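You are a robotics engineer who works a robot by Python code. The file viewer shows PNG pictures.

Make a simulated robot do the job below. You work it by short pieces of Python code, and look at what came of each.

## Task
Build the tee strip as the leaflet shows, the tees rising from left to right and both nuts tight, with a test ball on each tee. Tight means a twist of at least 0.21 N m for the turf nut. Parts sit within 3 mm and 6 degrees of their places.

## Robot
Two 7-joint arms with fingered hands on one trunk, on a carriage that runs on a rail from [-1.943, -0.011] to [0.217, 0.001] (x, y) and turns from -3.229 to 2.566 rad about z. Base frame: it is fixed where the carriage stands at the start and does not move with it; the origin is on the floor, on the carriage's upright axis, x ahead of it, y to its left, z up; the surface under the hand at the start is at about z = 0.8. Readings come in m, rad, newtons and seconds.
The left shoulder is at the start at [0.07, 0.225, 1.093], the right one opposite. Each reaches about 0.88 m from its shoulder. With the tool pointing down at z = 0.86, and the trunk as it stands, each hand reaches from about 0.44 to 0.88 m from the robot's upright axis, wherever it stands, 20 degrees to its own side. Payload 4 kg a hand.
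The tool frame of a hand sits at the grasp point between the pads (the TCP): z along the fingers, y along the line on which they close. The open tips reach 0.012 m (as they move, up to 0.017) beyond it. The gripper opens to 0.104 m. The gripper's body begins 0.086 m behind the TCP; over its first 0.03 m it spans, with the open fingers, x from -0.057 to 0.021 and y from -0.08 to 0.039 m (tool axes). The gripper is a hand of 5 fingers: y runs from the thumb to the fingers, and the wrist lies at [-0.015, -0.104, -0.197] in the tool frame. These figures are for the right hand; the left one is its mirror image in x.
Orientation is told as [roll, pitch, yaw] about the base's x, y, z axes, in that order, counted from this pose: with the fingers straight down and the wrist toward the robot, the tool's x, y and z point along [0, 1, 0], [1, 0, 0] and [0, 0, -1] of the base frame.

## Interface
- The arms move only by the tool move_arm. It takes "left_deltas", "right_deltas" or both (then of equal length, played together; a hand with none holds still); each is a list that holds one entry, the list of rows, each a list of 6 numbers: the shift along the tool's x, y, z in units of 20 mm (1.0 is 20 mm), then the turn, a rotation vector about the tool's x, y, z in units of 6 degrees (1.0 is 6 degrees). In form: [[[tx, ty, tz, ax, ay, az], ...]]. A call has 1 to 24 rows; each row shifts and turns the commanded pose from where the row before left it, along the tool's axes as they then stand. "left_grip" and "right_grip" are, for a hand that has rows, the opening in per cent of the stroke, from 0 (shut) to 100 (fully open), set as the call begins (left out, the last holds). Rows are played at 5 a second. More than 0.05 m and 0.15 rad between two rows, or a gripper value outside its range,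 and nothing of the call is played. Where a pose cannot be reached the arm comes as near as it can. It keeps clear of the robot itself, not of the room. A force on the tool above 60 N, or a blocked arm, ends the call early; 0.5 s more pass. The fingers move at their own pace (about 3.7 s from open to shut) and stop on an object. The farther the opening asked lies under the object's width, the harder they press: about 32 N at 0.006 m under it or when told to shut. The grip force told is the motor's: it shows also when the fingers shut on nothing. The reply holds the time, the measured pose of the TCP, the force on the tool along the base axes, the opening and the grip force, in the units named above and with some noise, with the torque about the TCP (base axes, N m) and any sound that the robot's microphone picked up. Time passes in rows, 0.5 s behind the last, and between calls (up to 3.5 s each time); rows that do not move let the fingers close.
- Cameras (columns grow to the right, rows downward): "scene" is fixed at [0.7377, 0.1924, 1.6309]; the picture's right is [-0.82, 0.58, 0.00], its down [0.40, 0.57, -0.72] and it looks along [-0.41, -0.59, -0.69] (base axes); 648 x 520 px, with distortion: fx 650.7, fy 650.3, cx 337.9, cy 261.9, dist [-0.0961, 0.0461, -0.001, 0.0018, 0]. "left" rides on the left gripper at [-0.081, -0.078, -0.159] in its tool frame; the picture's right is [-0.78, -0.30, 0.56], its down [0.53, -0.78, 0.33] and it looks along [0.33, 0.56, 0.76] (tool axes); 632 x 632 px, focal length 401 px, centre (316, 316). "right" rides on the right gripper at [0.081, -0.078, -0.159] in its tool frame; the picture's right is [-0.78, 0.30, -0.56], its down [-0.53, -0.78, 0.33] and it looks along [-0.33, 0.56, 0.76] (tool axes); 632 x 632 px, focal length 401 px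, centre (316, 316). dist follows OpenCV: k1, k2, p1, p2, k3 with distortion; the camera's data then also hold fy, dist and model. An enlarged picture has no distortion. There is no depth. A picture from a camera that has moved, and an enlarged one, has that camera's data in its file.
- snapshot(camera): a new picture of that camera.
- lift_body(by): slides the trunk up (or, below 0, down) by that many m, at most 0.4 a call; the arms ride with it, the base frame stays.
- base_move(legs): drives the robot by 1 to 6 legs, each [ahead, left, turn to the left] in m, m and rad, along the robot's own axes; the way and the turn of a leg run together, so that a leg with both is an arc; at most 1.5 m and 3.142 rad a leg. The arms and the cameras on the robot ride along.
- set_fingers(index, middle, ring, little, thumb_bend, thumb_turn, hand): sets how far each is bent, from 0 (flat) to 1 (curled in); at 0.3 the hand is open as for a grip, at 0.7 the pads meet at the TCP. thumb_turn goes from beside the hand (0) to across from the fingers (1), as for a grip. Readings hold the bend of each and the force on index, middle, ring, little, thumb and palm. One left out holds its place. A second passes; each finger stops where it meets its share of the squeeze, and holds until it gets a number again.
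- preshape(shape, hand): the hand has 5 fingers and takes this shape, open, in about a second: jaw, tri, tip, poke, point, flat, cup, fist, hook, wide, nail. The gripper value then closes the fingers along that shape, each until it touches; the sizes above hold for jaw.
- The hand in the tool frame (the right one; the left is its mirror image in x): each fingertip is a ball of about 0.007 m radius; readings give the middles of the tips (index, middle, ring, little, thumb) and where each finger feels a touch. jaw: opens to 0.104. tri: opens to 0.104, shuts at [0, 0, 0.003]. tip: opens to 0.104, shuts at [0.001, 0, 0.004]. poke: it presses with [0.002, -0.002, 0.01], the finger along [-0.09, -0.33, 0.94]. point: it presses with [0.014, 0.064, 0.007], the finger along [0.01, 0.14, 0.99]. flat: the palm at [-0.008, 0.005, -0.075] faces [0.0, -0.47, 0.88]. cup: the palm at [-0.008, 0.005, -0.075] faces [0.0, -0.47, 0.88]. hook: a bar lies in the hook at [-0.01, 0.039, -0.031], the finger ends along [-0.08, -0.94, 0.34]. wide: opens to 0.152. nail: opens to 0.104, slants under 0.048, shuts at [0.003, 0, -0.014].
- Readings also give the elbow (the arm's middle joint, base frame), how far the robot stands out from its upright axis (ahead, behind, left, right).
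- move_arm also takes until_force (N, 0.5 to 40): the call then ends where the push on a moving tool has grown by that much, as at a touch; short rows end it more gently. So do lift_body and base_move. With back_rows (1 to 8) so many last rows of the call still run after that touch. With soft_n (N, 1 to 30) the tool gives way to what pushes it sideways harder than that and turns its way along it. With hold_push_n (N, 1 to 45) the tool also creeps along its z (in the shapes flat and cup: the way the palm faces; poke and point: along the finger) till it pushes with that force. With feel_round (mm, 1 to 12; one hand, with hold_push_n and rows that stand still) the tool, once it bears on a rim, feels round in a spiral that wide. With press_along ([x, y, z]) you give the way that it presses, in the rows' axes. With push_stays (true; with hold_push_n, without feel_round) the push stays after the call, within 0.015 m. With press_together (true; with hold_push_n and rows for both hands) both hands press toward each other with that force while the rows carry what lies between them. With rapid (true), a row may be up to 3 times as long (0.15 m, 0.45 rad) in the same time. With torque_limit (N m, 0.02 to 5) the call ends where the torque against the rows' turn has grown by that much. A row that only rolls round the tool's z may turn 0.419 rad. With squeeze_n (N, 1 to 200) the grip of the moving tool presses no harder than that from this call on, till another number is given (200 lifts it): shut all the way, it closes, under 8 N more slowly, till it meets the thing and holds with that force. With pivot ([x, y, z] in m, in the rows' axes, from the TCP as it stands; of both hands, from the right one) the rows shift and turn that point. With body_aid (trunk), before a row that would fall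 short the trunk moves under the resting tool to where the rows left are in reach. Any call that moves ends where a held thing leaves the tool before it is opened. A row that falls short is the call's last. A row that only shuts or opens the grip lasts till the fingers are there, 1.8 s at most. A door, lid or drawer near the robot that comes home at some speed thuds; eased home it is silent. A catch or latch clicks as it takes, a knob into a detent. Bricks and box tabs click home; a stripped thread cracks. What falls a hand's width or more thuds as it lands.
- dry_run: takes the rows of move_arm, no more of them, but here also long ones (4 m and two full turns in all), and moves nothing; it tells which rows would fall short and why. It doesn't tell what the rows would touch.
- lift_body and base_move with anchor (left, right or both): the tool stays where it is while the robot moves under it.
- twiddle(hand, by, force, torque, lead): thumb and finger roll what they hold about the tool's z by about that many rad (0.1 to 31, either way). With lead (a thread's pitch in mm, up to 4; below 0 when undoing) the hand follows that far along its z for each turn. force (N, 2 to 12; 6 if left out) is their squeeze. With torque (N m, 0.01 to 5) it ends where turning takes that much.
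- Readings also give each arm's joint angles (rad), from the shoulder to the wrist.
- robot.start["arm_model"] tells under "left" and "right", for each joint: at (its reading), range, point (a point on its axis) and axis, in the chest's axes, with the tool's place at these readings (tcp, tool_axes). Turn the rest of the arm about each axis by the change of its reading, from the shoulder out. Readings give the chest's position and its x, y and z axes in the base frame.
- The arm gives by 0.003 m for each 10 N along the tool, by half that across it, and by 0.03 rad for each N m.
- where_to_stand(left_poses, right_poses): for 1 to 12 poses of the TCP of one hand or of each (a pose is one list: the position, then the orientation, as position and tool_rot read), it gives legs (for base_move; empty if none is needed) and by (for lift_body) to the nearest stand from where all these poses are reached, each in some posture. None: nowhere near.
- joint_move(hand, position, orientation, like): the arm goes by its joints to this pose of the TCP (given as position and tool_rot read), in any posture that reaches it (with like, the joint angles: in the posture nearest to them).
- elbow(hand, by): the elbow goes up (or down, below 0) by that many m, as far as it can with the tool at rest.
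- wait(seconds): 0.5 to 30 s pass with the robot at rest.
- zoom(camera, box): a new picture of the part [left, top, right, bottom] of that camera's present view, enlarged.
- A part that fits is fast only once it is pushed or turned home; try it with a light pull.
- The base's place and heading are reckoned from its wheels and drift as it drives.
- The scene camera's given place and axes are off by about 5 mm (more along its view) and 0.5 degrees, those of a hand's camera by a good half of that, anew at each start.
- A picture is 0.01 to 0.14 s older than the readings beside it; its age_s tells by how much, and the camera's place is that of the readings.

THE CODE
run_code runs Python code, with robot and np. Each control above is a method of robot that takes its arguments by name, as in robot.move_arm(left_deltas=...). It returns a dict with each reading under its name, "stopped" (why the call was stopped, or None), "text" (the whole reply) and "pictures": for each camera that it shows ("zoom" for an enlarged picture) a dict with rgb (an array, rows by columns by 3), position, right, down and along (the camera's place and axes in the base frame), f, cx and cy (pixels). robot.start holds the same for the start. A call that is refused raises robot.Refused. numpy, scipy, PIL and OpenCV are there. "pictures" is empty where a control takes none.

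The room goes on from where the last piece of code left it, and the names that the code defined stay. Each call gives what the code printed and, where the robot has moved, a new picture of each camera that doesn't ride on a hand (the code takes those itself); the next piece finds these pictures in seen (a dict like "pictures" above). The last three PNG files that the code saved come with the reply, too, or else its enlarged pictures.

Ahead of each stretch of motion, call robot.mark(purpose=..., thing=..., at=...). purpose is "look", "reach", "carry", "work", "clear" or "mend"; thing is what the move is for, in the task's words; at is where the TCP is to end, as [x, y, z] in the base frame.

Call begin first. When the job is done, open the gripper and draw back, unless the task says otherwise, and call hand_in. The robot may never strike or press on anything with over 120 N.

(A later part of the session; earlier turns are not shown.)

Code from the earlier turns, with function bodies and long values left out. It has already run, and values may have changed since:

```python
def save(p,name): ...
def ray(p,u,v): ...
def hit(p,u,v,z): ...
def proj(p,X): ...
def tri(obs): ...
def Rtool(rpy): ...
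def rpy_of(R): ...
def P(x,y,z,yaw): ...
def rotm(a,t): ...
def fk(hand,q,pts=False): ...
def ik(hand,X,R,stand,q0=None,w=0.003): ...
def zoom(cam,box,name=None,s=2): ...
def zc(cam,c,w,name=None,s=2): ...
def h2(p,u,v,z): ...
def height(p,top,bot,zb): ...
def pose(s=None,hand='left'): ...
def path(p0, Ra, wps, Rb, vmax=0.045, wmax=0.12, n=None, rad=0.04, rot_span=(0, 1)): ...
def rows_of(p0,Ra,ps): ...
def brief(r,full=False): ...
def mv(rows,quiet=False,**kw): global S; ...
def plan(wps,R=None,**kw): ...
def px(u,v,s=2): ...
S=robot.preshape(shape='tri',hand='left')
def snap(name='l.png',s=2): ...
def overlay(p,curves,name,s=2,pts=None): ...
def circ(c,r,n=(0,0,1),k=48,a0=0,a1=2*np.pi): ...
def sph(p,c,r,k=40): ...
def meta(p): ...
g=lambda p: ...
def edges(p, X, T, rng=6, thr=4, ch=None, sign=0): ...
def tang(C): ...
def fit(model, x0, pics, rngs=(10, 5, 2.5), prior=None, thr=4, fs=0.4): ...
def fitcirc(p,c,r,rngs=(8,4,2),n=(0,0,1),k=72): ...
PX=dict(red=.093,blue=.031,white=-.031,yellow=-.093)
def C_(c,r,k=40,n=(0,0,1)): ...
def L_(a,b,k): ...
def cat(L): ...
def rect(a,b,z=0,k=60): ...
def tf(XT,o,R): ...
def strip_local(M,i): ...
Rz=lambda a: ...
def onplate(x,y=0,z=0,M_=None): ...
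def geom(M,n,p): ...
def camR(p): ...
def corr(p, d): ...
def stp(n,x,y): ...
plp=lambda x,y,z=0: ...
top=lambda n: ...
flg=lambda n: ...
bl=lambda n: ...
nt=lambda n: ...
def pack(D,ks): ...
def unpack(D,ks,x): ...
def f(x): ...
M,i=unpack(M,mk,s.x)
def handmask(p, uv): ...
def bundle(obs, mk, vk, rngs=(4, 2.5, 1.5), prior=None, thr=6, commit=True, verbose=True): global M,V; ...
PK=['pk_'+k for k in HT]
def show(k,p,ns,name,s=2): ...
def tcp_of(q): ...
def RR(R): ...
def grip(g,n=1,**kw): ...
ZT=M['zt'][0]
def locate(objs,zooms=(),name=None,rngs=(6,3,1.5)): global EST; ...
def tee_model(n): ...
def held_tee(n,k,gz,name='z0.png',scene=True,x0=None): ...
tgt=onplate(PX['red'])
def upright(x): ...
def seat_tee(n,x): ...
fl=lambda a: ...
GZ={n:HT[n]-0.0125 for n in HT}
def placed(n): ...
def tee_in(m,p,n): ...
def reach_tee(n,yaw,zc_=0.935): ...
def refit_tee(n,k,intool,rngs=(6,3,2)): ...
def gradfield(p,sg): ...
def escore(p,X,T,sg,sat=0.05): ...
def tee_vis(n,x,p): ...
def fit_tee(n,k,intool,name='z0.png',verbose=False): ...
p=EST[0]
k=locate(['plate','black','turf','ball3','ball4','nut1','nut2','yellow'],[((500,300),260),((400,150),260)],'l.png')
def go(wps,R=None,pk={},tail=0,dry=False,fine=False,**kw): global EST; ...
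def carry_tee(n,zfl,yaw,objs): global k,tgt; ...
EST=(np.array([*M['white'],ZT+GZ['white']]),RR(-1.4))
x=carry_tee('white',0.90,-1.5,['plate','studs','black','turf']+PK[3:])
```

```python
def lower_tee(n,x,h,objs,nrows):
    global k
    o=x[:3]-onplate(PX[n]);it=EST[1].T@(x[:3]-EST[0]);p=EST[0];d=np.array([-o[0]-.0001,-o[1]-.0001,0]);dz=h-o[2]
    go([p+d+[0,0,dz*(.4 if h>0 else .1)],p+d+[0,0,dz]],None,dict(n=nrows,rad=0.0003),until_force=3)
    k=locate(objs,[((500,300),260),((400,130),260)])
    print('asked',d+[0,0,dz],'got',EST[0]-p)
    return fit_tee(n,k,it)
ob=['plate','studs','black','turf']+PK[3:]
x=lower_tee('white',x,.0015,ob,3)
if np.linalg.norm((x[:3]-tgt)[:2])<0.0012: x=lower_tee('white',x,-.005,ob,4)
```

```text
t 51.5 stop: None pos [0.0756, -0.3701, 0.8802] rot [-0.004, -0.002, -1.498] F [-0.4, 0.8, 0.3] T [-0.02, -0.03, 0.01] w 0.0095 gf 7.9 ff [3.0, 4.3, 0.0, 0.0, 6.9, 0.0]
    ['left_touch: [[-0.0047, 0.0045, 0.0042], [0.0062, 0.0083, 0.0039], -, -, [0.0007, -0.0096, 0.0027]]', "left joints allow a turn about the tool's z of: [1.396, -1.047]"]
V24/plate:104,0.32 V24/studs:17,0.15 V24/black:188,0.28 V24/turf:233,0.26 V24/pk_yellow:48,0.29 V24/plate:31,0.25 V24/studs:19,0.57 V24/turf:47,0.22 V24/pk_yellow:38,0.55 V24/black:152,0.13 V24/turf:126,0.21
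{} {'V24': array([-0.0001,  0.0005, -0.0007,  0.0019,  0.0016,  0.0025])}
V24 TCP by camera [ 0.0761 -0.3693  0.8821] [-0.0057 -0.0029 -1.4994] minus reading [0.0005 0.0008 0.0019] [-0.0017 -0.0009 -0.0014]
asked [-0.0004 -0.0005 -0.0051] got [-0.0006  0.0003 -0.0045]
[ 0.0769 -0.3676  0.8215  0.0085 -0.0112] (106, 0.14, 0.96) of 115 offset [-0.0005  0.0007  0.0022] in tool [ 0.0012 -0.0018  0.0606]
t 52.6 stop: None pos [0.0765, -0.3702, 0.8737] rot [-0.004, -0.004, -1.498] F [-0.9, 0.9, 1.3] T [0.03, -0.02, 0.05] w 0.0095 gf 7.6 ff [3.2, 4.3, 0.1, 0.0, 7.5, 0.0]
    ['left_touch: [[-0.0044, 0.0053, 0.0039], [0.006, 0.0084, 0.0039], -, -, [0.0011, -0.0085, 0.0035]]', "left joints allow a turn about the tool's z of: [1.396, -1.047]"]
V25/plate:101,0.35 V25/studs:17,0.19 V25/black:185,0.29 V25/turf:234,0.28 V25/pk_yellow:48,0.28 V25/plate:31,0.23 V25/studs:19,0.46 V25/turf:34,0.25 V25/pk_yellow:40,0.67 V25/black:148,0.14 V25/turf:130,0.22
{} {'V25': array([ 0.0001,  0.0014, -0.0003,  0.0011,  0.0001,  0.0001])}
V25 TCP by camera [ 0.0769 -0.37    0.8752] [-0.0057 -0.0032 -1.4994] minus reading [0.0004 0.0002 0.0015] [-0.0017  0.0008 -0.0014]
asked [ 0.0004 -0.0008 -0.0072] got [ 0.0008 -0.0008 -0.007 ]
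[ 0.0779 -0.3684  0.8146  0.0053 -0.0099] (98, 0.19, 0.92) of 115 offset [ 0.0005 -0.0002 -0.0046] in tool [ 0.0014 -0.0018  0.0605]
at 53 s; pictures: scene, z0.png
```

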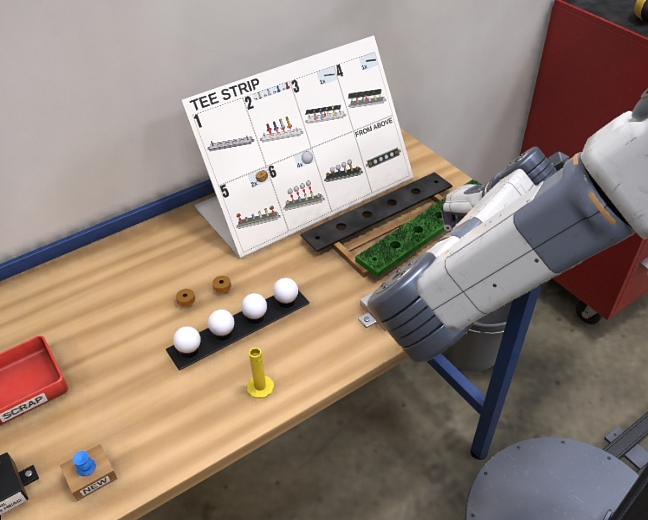

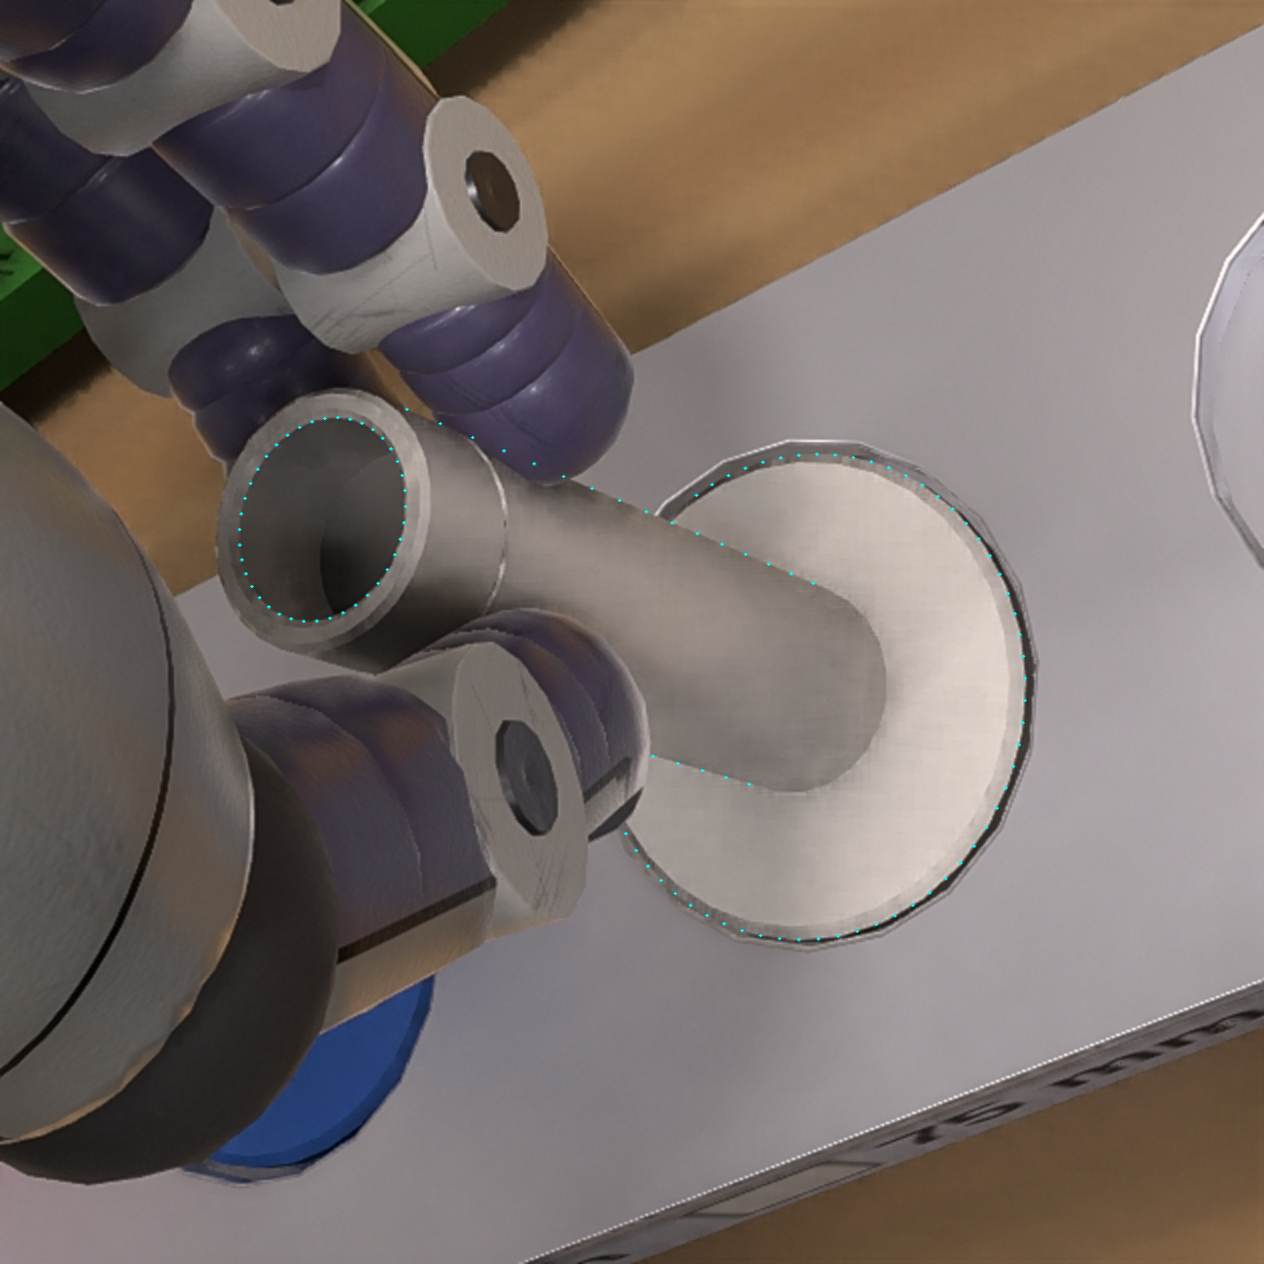

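```python
robot.mark(purpose="clear",thing="white tee",at=fl(EST[0]))
grip(34);placed('white');M['dp']=np.array([.0046])
t=[*M['yellow'],ZT+GZ['yellow']]
robot.mark(purpose="reach",thing="yellow tee",at=fl(t))
go([[*EST[0][:2],.935],[*t[:2],.935],t],-1.3,dict(vmax=0.042,rad=0.03),fine=True)
k=locate(['ball1','ball2','ball3','ball4','nut1','nut2'],[((480,150),260),((330,200),260)],'l.png')
x=fit_tee('yellow',k,[0,0,GZ['yellow']])
zc('scene',(420,275),108,'z1.png')
```

```text
t 54.2 stop: None pos [0.078, -0.37, 0.8739] rot [-0.004, -0.002, -1.498] F [0.0, 1.0, -0.4] T [0.0, 0.05, 0.03] w 0.0349 gf 0.1 ff [0.0, 0.0, 0.0, 0.1, 0.1, 0.1]
    ['left_mean force: [-0.13, 0.14, 0.42]', 'right_mean force: [0.05, -0.11, 0.13]', "left joints allow a turn about the tool's z of: [1.396, -1.047]"]
t 58.3 stop: None pos [0.511, -0.3564, 0.877] rot [0.003, 0.001, -1.31] F [-0.7, -1.1, -0.5] T [-0.01, -0.01, -0.01] w 0.0349 gf 0.1 ff [0.0, 0.0, 0.1, 0.0, 0.0, 0.0]
    ["left joints allow a turn about the tool's z of: [0.175, -2.618]"]
V26/ball1:29,0.40 V26/ball2:40,0.24 V26/ball3:40,0.28 V26/ball4:40,0.15 V26/nut1:61,0.20 V26/nut2:60,0.20 V26/ball2:16,0.12 V26/ball3:40,0.06 V26/ball4:40,0.15 V26/nut2:60,0.16 V26/ball1:25,0.09 V26/ball2:40,0.12 V26/ball3:33,0.09 V26/nut1:62,0.17 V26/nut2:60,0.16
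{} {'V26': array([-0.0006, -0.0001, -0.0016,  0.0016, -0.0003,  0.0006])}
V26 TCP by camera [ 0.5096 -0.3575  0.8781] [ 0.0038  0.0023 -1.3082] minus reading [-0.0014 -0.0011  0.0011] [0.0008 0.0013 0.0018]
[ 0.5099 -0.3558  0.8029 -0.0003 -0.0005] (125, 0.17, 0.97) of 128 offset [ 0.4946  0.0126 -0.0164] in tool [ 0.0005 -0.0014  0.0752]
at 58 s; pictures: scene, l.png, z0.png, z1.png
```

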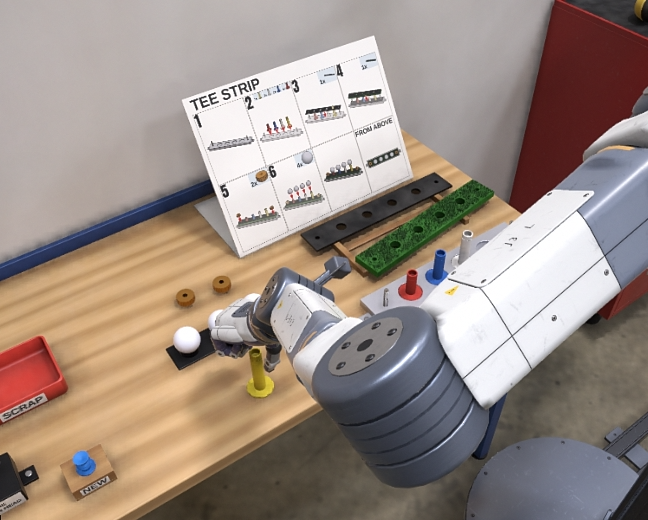

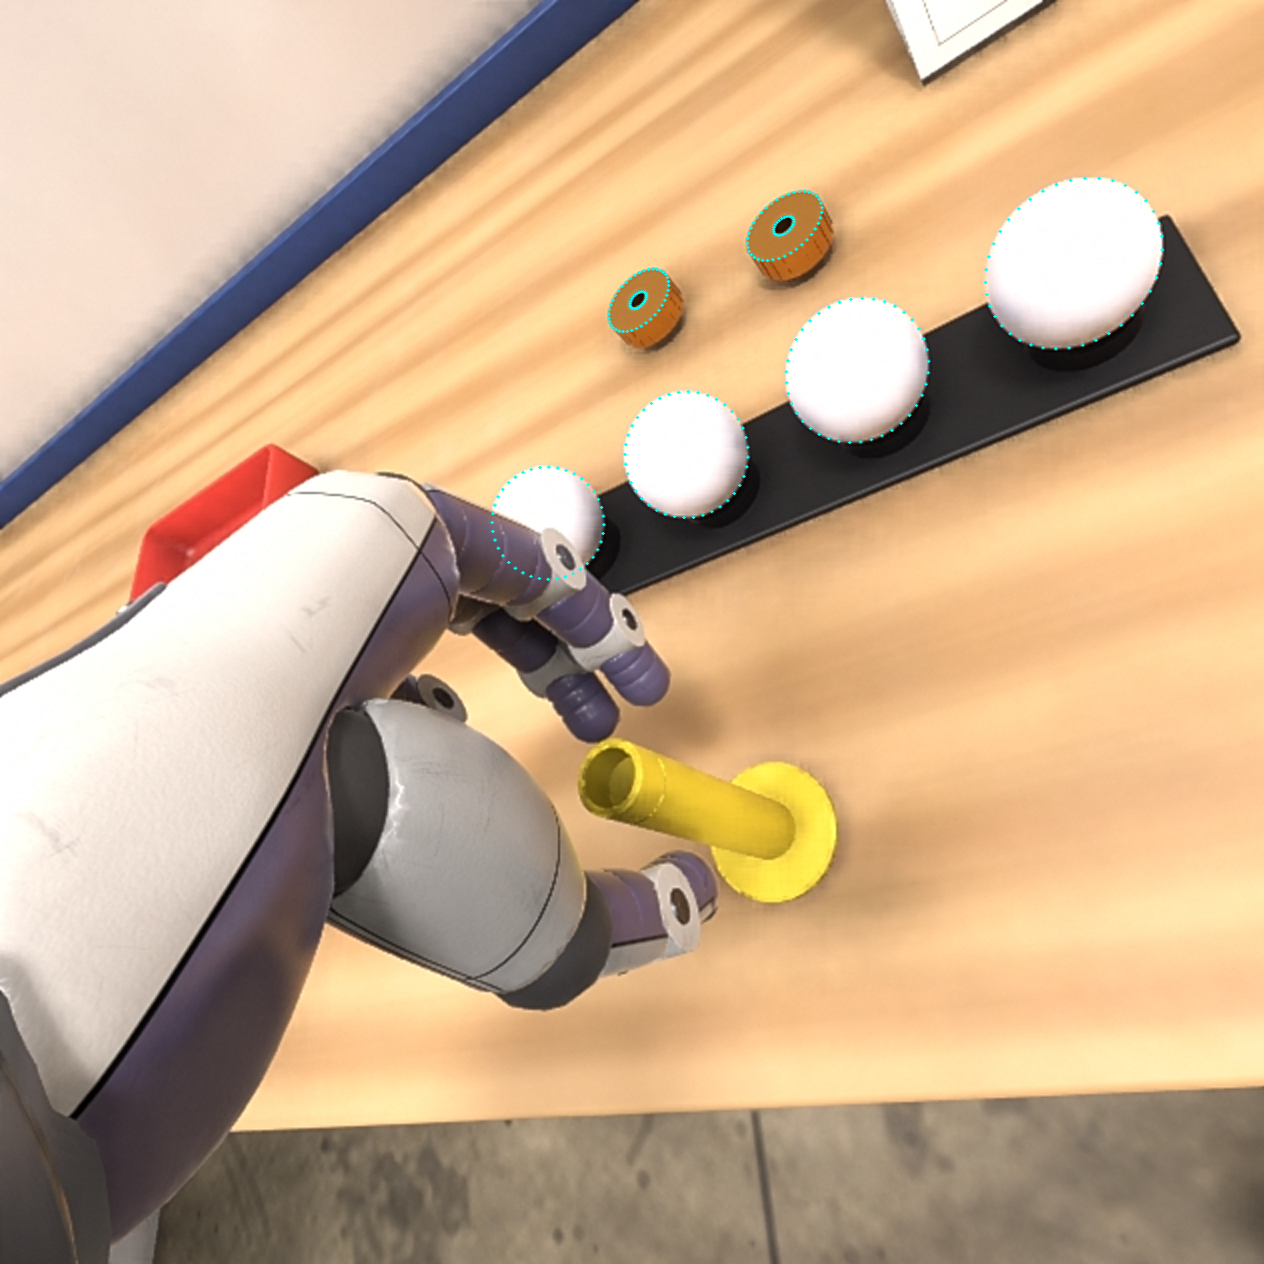

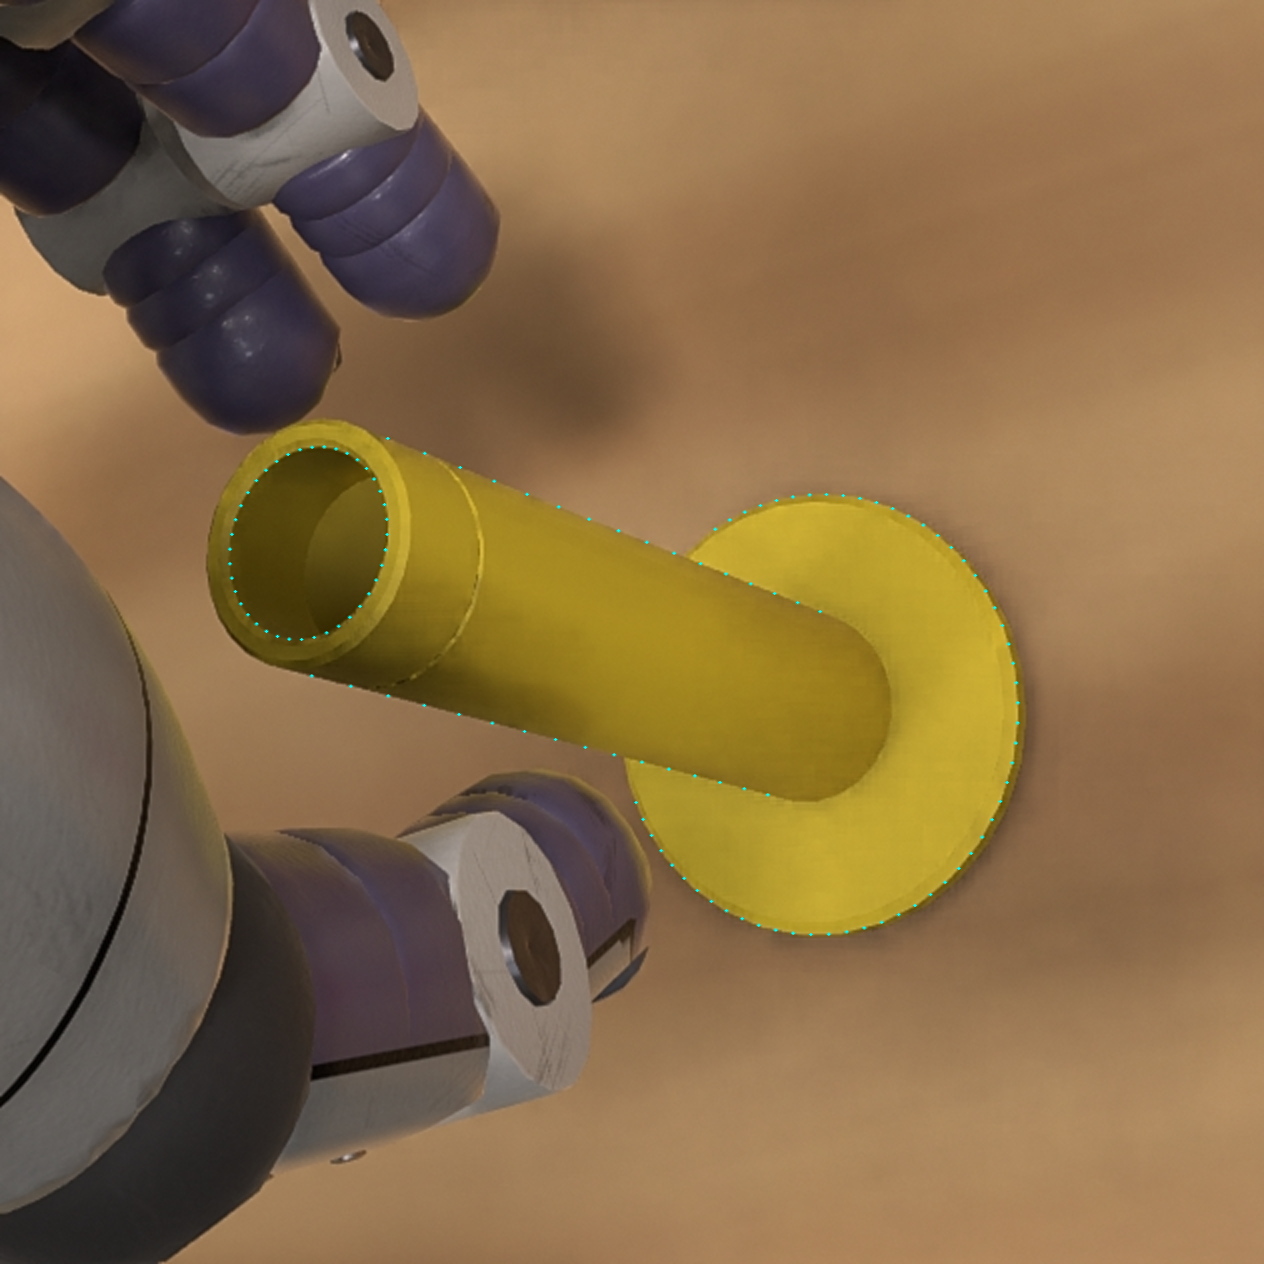

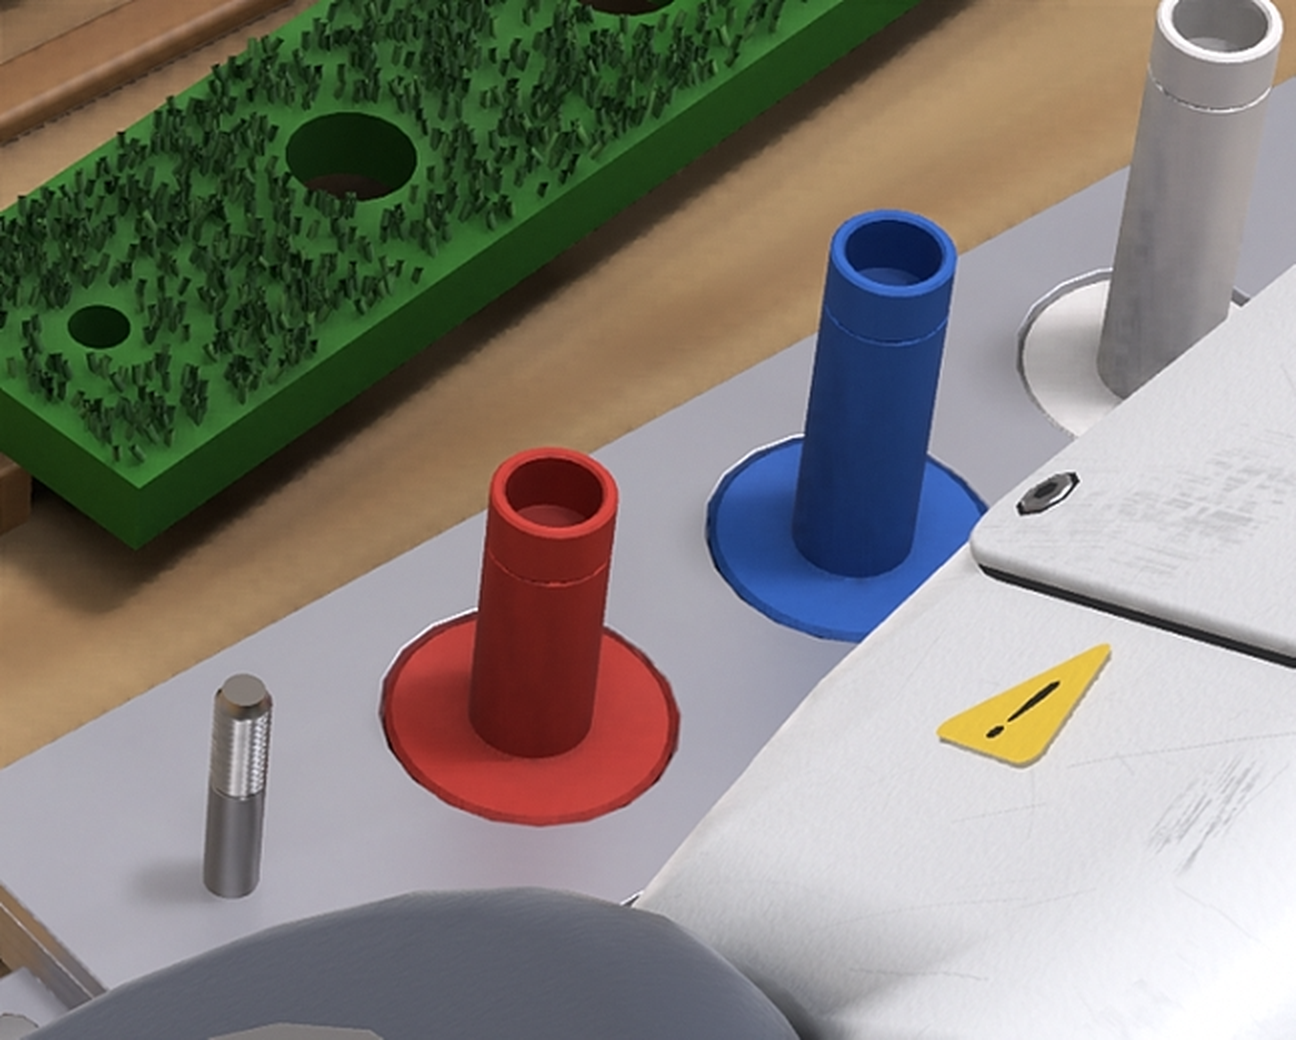

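```python
ZT3=zc('scene',(430,265),108)
tgt=onplate(PX['yellow'])
p,Ra=EST;R=RR(-1.55)
rows=rows_of(p,Ra,path(p,Ra,[[*p[:2],.908+GZ['yellow']],[*tgt[:2],.908+GZ['yellow']],tgt+[0,0,.08]],R,vmax=.04,rad=.03))
d=robot.dry_run(left_deltas=[rows])['text'];print(len(rows),d)
if d.startswith('every row') and len(rows)<=22:
    ob=['plate','studs','black','turf']
    x=carry_tee('yellow',0.908,-1.55,ob)
```

```text
20 every row is in reach
left fingertips at the last pose, as now bent (base frame): [[0.008, -0.396, 0.896], [0.025, -0.394, 0.896], [0.041, -0.363, 0.955], [0.052, -0.361, 0.962], [0.015, -0.345, 0.897]]
t 60.3 stop: None pos [0.5115, -0.3569, 0.8773] rot [0.004, -0.001, -1.31] F [0.9, -0.2, -0.3] T [0.01, -0.02, 0.01] w 0.0101 gf 5.6 ff [2.7, 4.2, 0.1, 0.0, 5.6, 0.0]
    ['left_mean force: [-0.19, -0.21, 0.2]', 'left_touch: [[-0.0049, 0.0042, 0.004], [0.0059, 0.0074, 0.0039], -, -, [0.0005, -0.0105, 0.0029]]', 'right_mean force: [-0.06, -0.23, 0.02]', "left joints allow a turn about the tool's z of: [0.175, -2.618]"]
t 65.0 stop: None pos [0.0136, -0.372, 0.9003] rot [0.001, 0.0, -1.543] F [0.0, 0.0, -1.3] T [-0.01, 0.0, 0.02] w 0.0093 gf 5.8 ff [1.5, 3.8, 0.0, 0.0, 5.5, 0.1]
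    ['left_touch: [[-0.0049, 0.0053, 0.0037], [0.0059, 0.0076, 0.0044], -, -, [0.0007, -0.0103, 0.0031]]', "left joints allow a turn about the tool's z of: [1.396, -0.698]"]
aim [ 0.0144 -0.3697  0.8997]
V27/plate:115,0.25 V27/studs:16,0.30 V27/black:161,0.25 V27/turf:189,0.27 V27/plate:16,0.31 V27/studs:18,0.79 V27/turf:66,0.13 V27/black:113,0.14 V27/turf:107,0.14
{} {'V27': array([ 0.0008,  0.0005, -0.0001, -0.0004, -0.0002,  0.0012])}
V27 TCP by camera [ 0.0144 -0.3712  0.9006] [ 0.001   0.0004 -1.5436] minus reading [0.0008 0.0008 0.0003] [-0.      0.0004 -0.0006]
[ 0.0137 -0.3689  0.825   0.0255 -0.0016] (112, 0.16, 0.96) of 118 offset [-0.0016 -0.0005  0.0058] in tool [-0.0007 -0.0023  0.0756]
at 65 s; pictures: scene, l.png, z0.png
```

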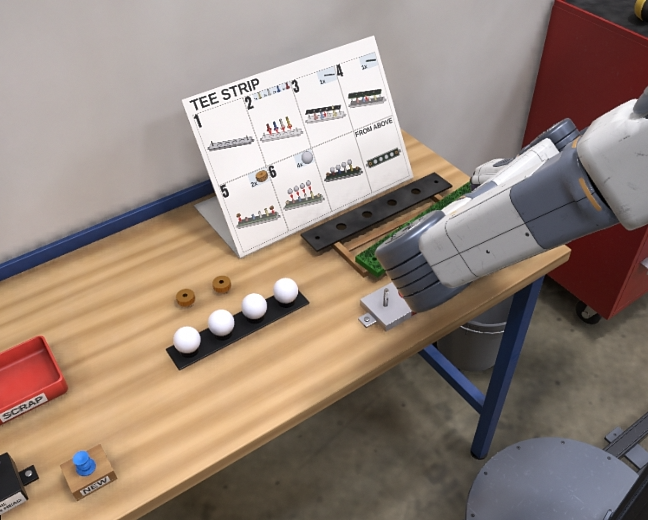

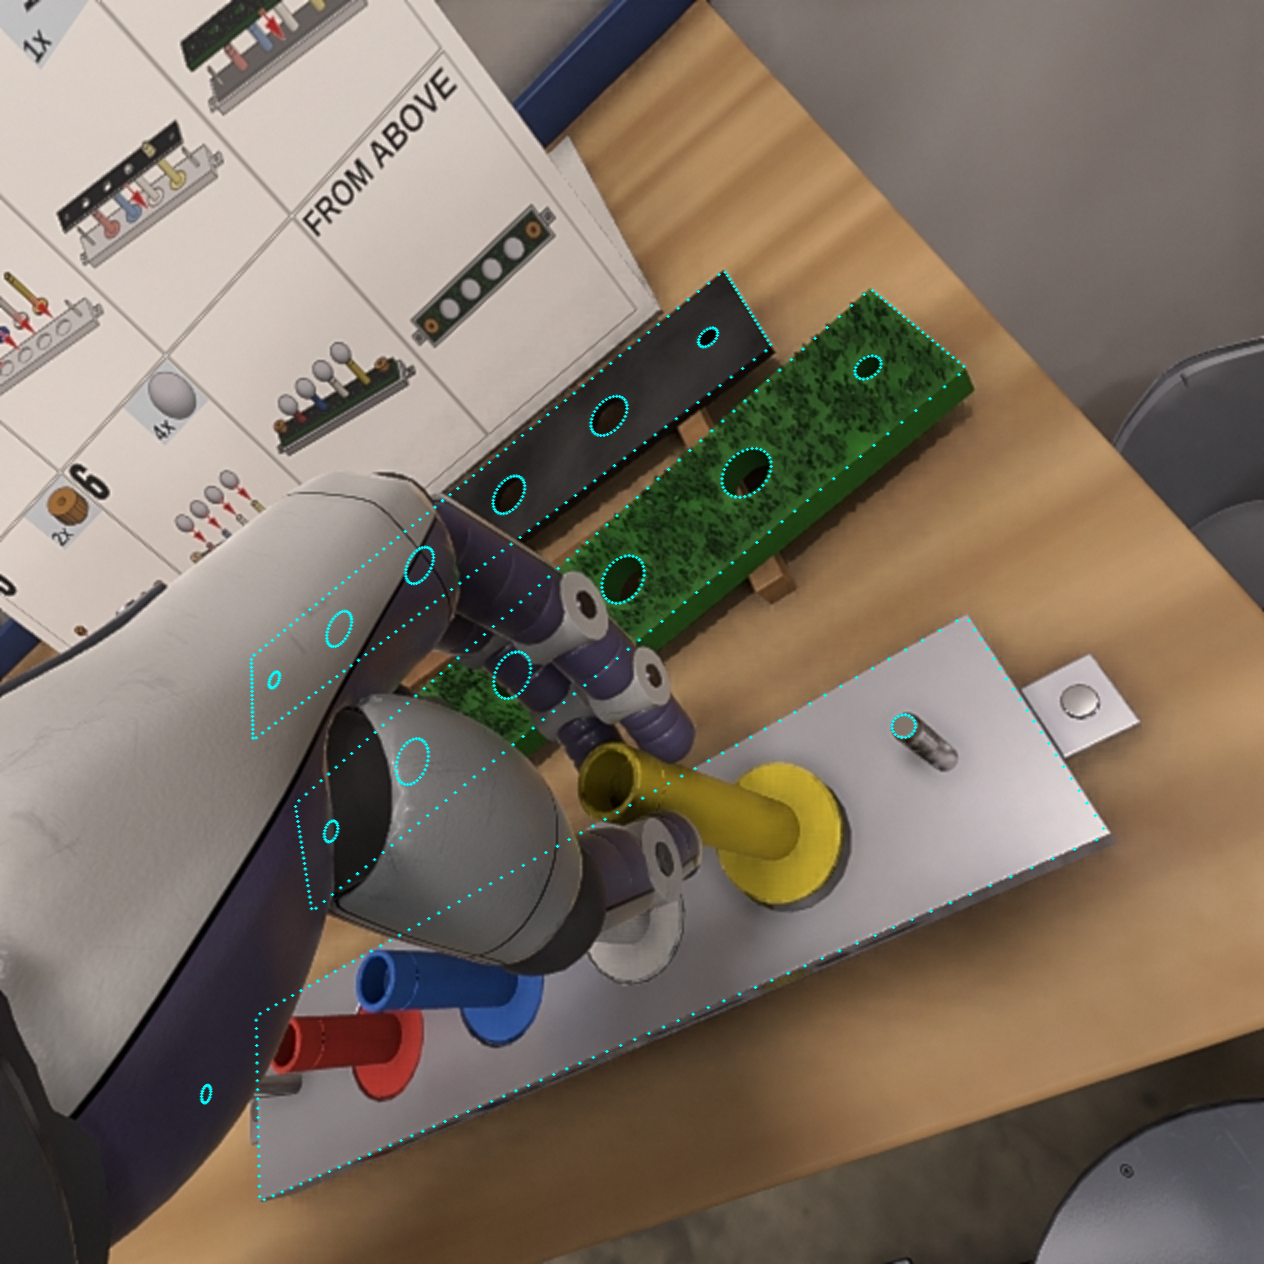

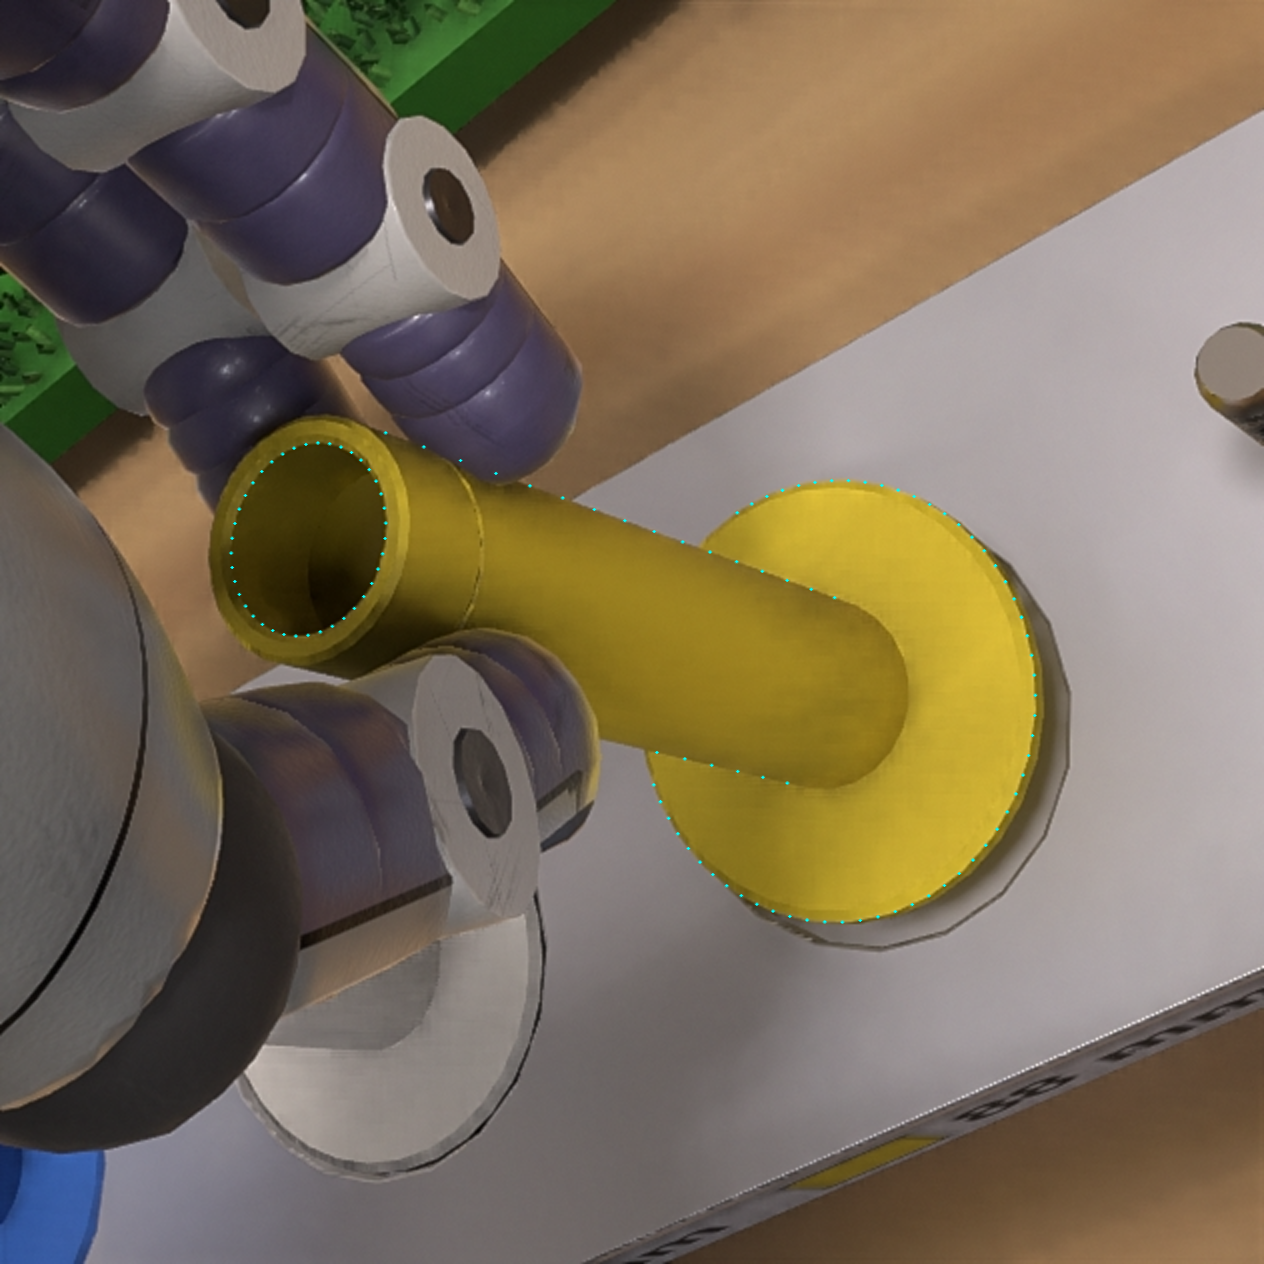

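```python
x=lower_tee('yellow',x,.0018,ob,3)
if np.linalg.norm((x[:3]-tgt)[:2])<0.0012: x=lower_tee('yellow',x,-.0047,ob,4)
brief(S,True)
```

```text
t 65.9 stop: None pos [0.0169, -0.3694, 0.8957] rot [0.001, 0.0, -1.543] F [0.1, -0.1, -0.8] T [0.03, 0.05, 0.02] w 0.0093 gf 5.8 ff [1.5, 3.8, 0.0, 0.1, 5.4, 0.0]
    ['left_touch: [[-0.0054, 0.005, 0.0042], [0.0054, 0.0073, 0.005], -, -, [0.0009, -0.0103, 0.0019]]', "left joints allow a turn about the tool's z of: [1.396, -0.873]"]
V28/plate:113,0.26 V28/studs:16,0.21 V28/black:158,0.23 V28/turf:184,0.23 V28/plate:17,0.31 V28/studs:17,0.81 V28/turf:59,0.16 V28/black:113,0.16 V28/turf:107,0.14
{} {'V28': array([-0.0004,  0.0014,  0.0005,  0.0017,  0.0007,  0.001 ])}
V28 TCP by camera [ 0.0158 -0.3709  0.8966] [ 0.001   0.0007 -1.5437] minus reading [-0.0011 -0.0015  0.0009] [ 0.      0.0007 -0.0007]
asked [ 0.0015  0.0004 -0.004 ] got [ 0.0014  0.0003 -0.004 ]
[ 0.0151 -0.3685  0.821   0.0247 -0.0022] (114, 0.15, 0.96) of 119 offset [-0.0002 -0.0002  0.0018] in tool [-0.0007 -0.0023  0.0756]
t 66.9 stop: None pos [0.0165, -0.3722, 0.8904] rot [0.001, 0.0, -1.543] F [-0.5, 0.7, -0.1] T [0.02, -0.01, -0.03] w 0.0106 gf 5.5 ff [2.2, 4.5, 0.0, 0.0, 6.1, 0.0]
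    ['left_touch: [[-0.0044, 0.0049, 0.0035], [0.0057, 0.0076, 0.0031], -, -, [0.0006, -0.01, 0.0023]]', "left joints allow a turn about the tool's z of: [1.396, -0.873]"]
V29/plate:111,0.27 V29/studs:16,0.21 V29/black:154,0.25 V29/turf:181,0.24 V29/plate:16,0.24 V29/studs:18,0.78 V29/turf:47,0.16 V29/black:110,0.15 V29/turf:109,0.14
{} {'V29': array([-0.0002,  0.0017,  0.0004,  0.0017, -0.0002,  0.0023])}
V29 TCP by camera [ 0.0162 -0.3709  0.8915] [ 0.0014  0.0008 -1.5435] minus reading [-0.0003  0.0013  0.0011] [ 0.0004  0.0008 -0.0005]
asked [ 0.0001  0.0001 -0.0065] got [ 0.0004 -0.0001 -0.0051]
[ 0.0156 -0.3675  0.8167  0.017  -0.012 ] (97, 0.21, 0.85) of 119 offset [ 0.0003  0.0009 -0.0026] in tool [-0.0006 -0.0034  0.0748]
t 66.9 stop: None pos [0.0165, -0.3722, 0.8904] rot [0.001, 0.0, -1.543] F [-0.5, 0.7, -0.1] T [0.02, -0.01, -0.03] w 0.0106 gf 5.5 ff [2.2, 4.5, 0.0, 0.0, 6.1, 0.0]
    ['left_touch: [[-0.0044, 0.0049, 0.0035], [0.0057, 0.0076, 0.0031], -, -, [0.0006, -0.01, 0.0023]]', "left joints allow a turn about the tool's z of: [1.396, -0.873]"]
   q [0.705, 0.197, -1.644, 1.861, 0.049, -1.504, 1.44] elbow [0.3404, -0.2002, 1.0941] tips [[-0.0087, 0.0078, 0.0047], [0.009, 0.0095, 0.0029], [0.025, -0.0037, -0.0654], [0.0369, -0.0062, -0.0701], [0.0002, -0.0163, 0.0036]] chest [0.0003, 0.0005, 1.3533]
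at 67 s; pictures: scene, z0.png
```

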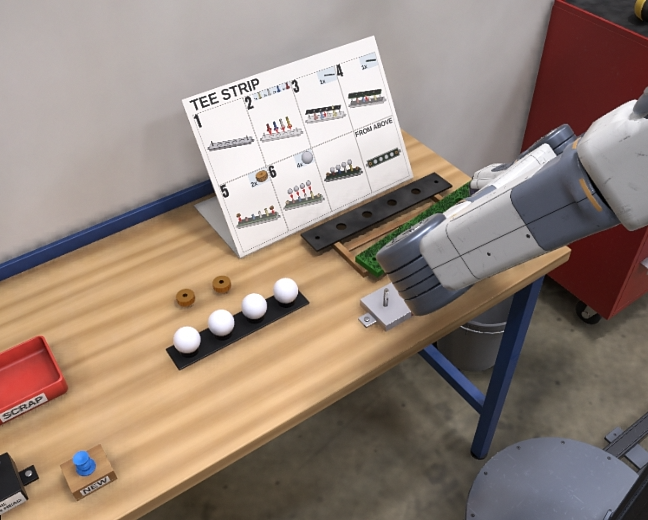

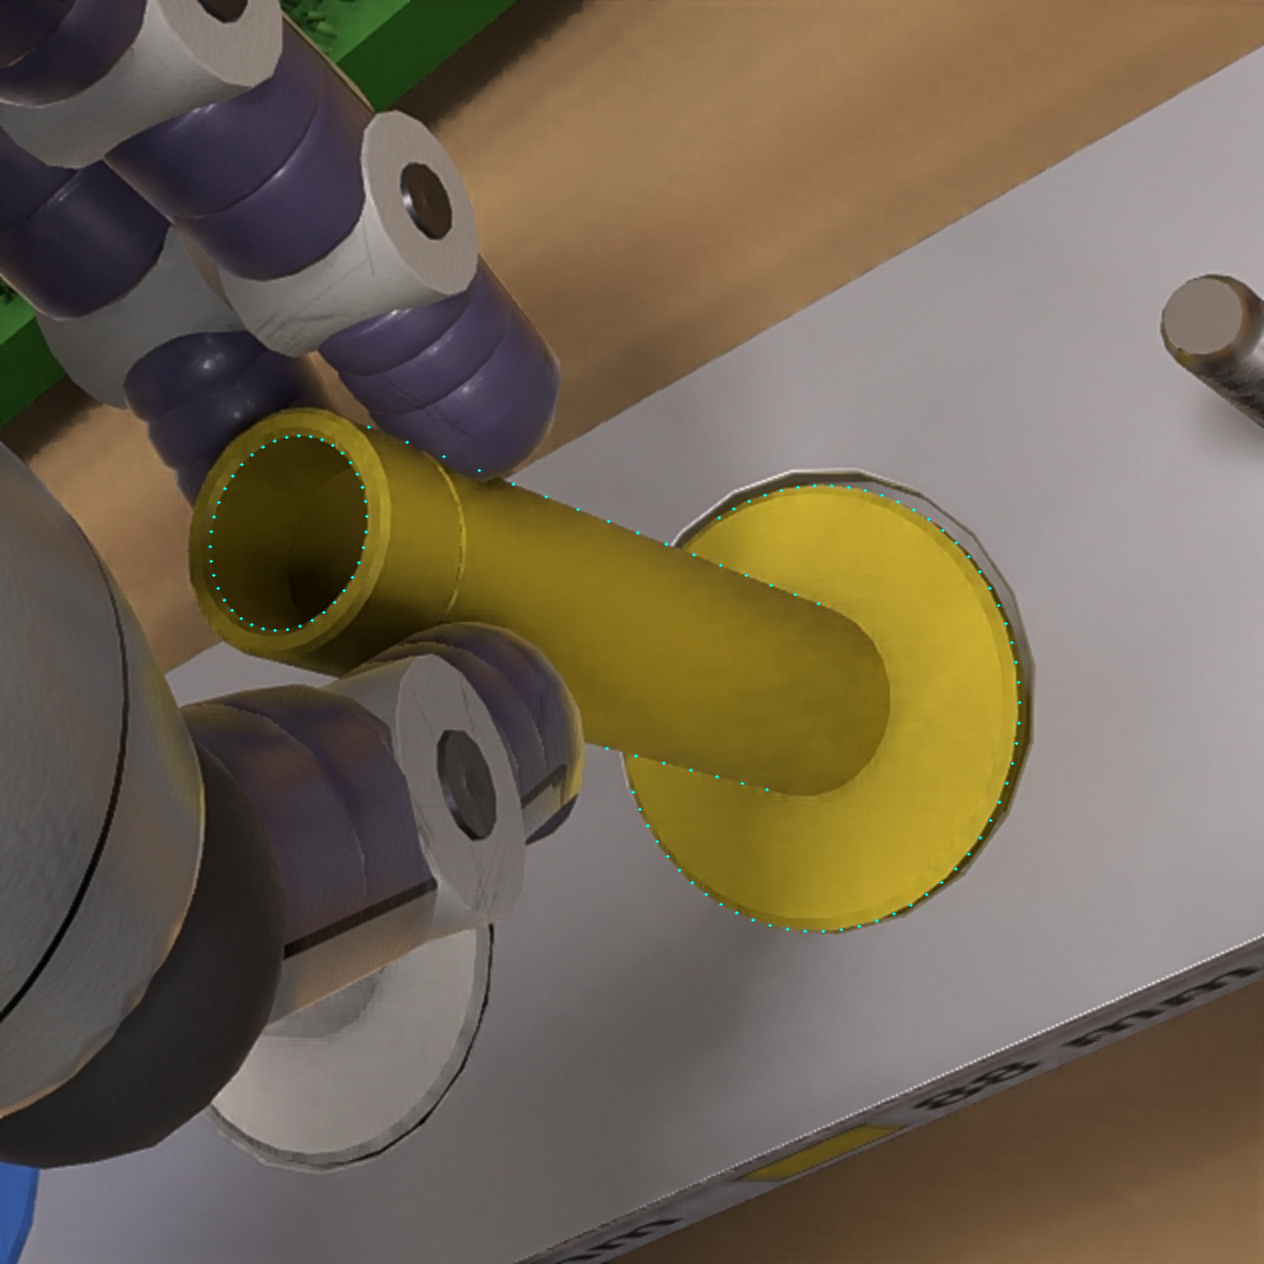

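```python
p=EST[0]
go([p+[-.0003,-.0009,-.002]],None,dict(n=2),until_force=3)
k=locate(ob,[((500,300),260),((400,130),260)])
x=fit_tee('yellow',k,[-.0006,-.003,.0752])
```

```text
t 68.4 stop: stopped in row 2 (left hand): the force on the tool changed by as much as was asked; the commanded pose now lies on the row's line, as far along as the tool got pos [0.0146, -0.3714, 0.8894] rot [0.001, 0.0, -1.543] F [-0.2, 1.0, 1.4] T [0.0, 0.03, 0.03] w 0.0091 gf 7.6 ff [3.0, 5.0, 0.0, 0.0, 7.0, 0.0]
    ['left_touch: [[-0.0047, 0.0051, 0.004], [0.0063, 0.0068, 0.0043], -, -, [0.0008, -0.011, 0.0035]]', "left joints allow a turn about the tool's z of: [1.396, -0.873]", "stopped in row 2 (left hand): the force on the tool changed by as much as was asked; the commanded pose now lies on the row's line, as far along as the tool got"]
  (estimate reset to reading)
V30/plate:109,0.25 V30/studs:16,0.15 V30/black:148,0.23 V30/turf:177,0.24 V30/plate:16,0.27 V30/studs:16,0.79 V30/turf:46,0.15 V30/black:108,0.17 V30/turf:109,0.14
{} {'V30': array([-0.0005,  0.0009, -0.001 ,  0.0014,  0.0007,  0.0013])}
V30 TCP by camera [ 0.0154 -0.3716  0.8897] [ 0.0009  0.0006 -1.5436] minus reading [ 0.0008 -0.0002  0.0003] [-0.0001  0.0006 -0.0006]
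[ 0.0158 -0.3685  0.8143  0.005  -0.0093] (94, 0.15, 0.85) of 118 offset [ 0.0005 -0.0001 -0.0049] in tool [ 0.0004 -0.0031  0.0753]
at 68 s; pictures: scene, z0.png
```

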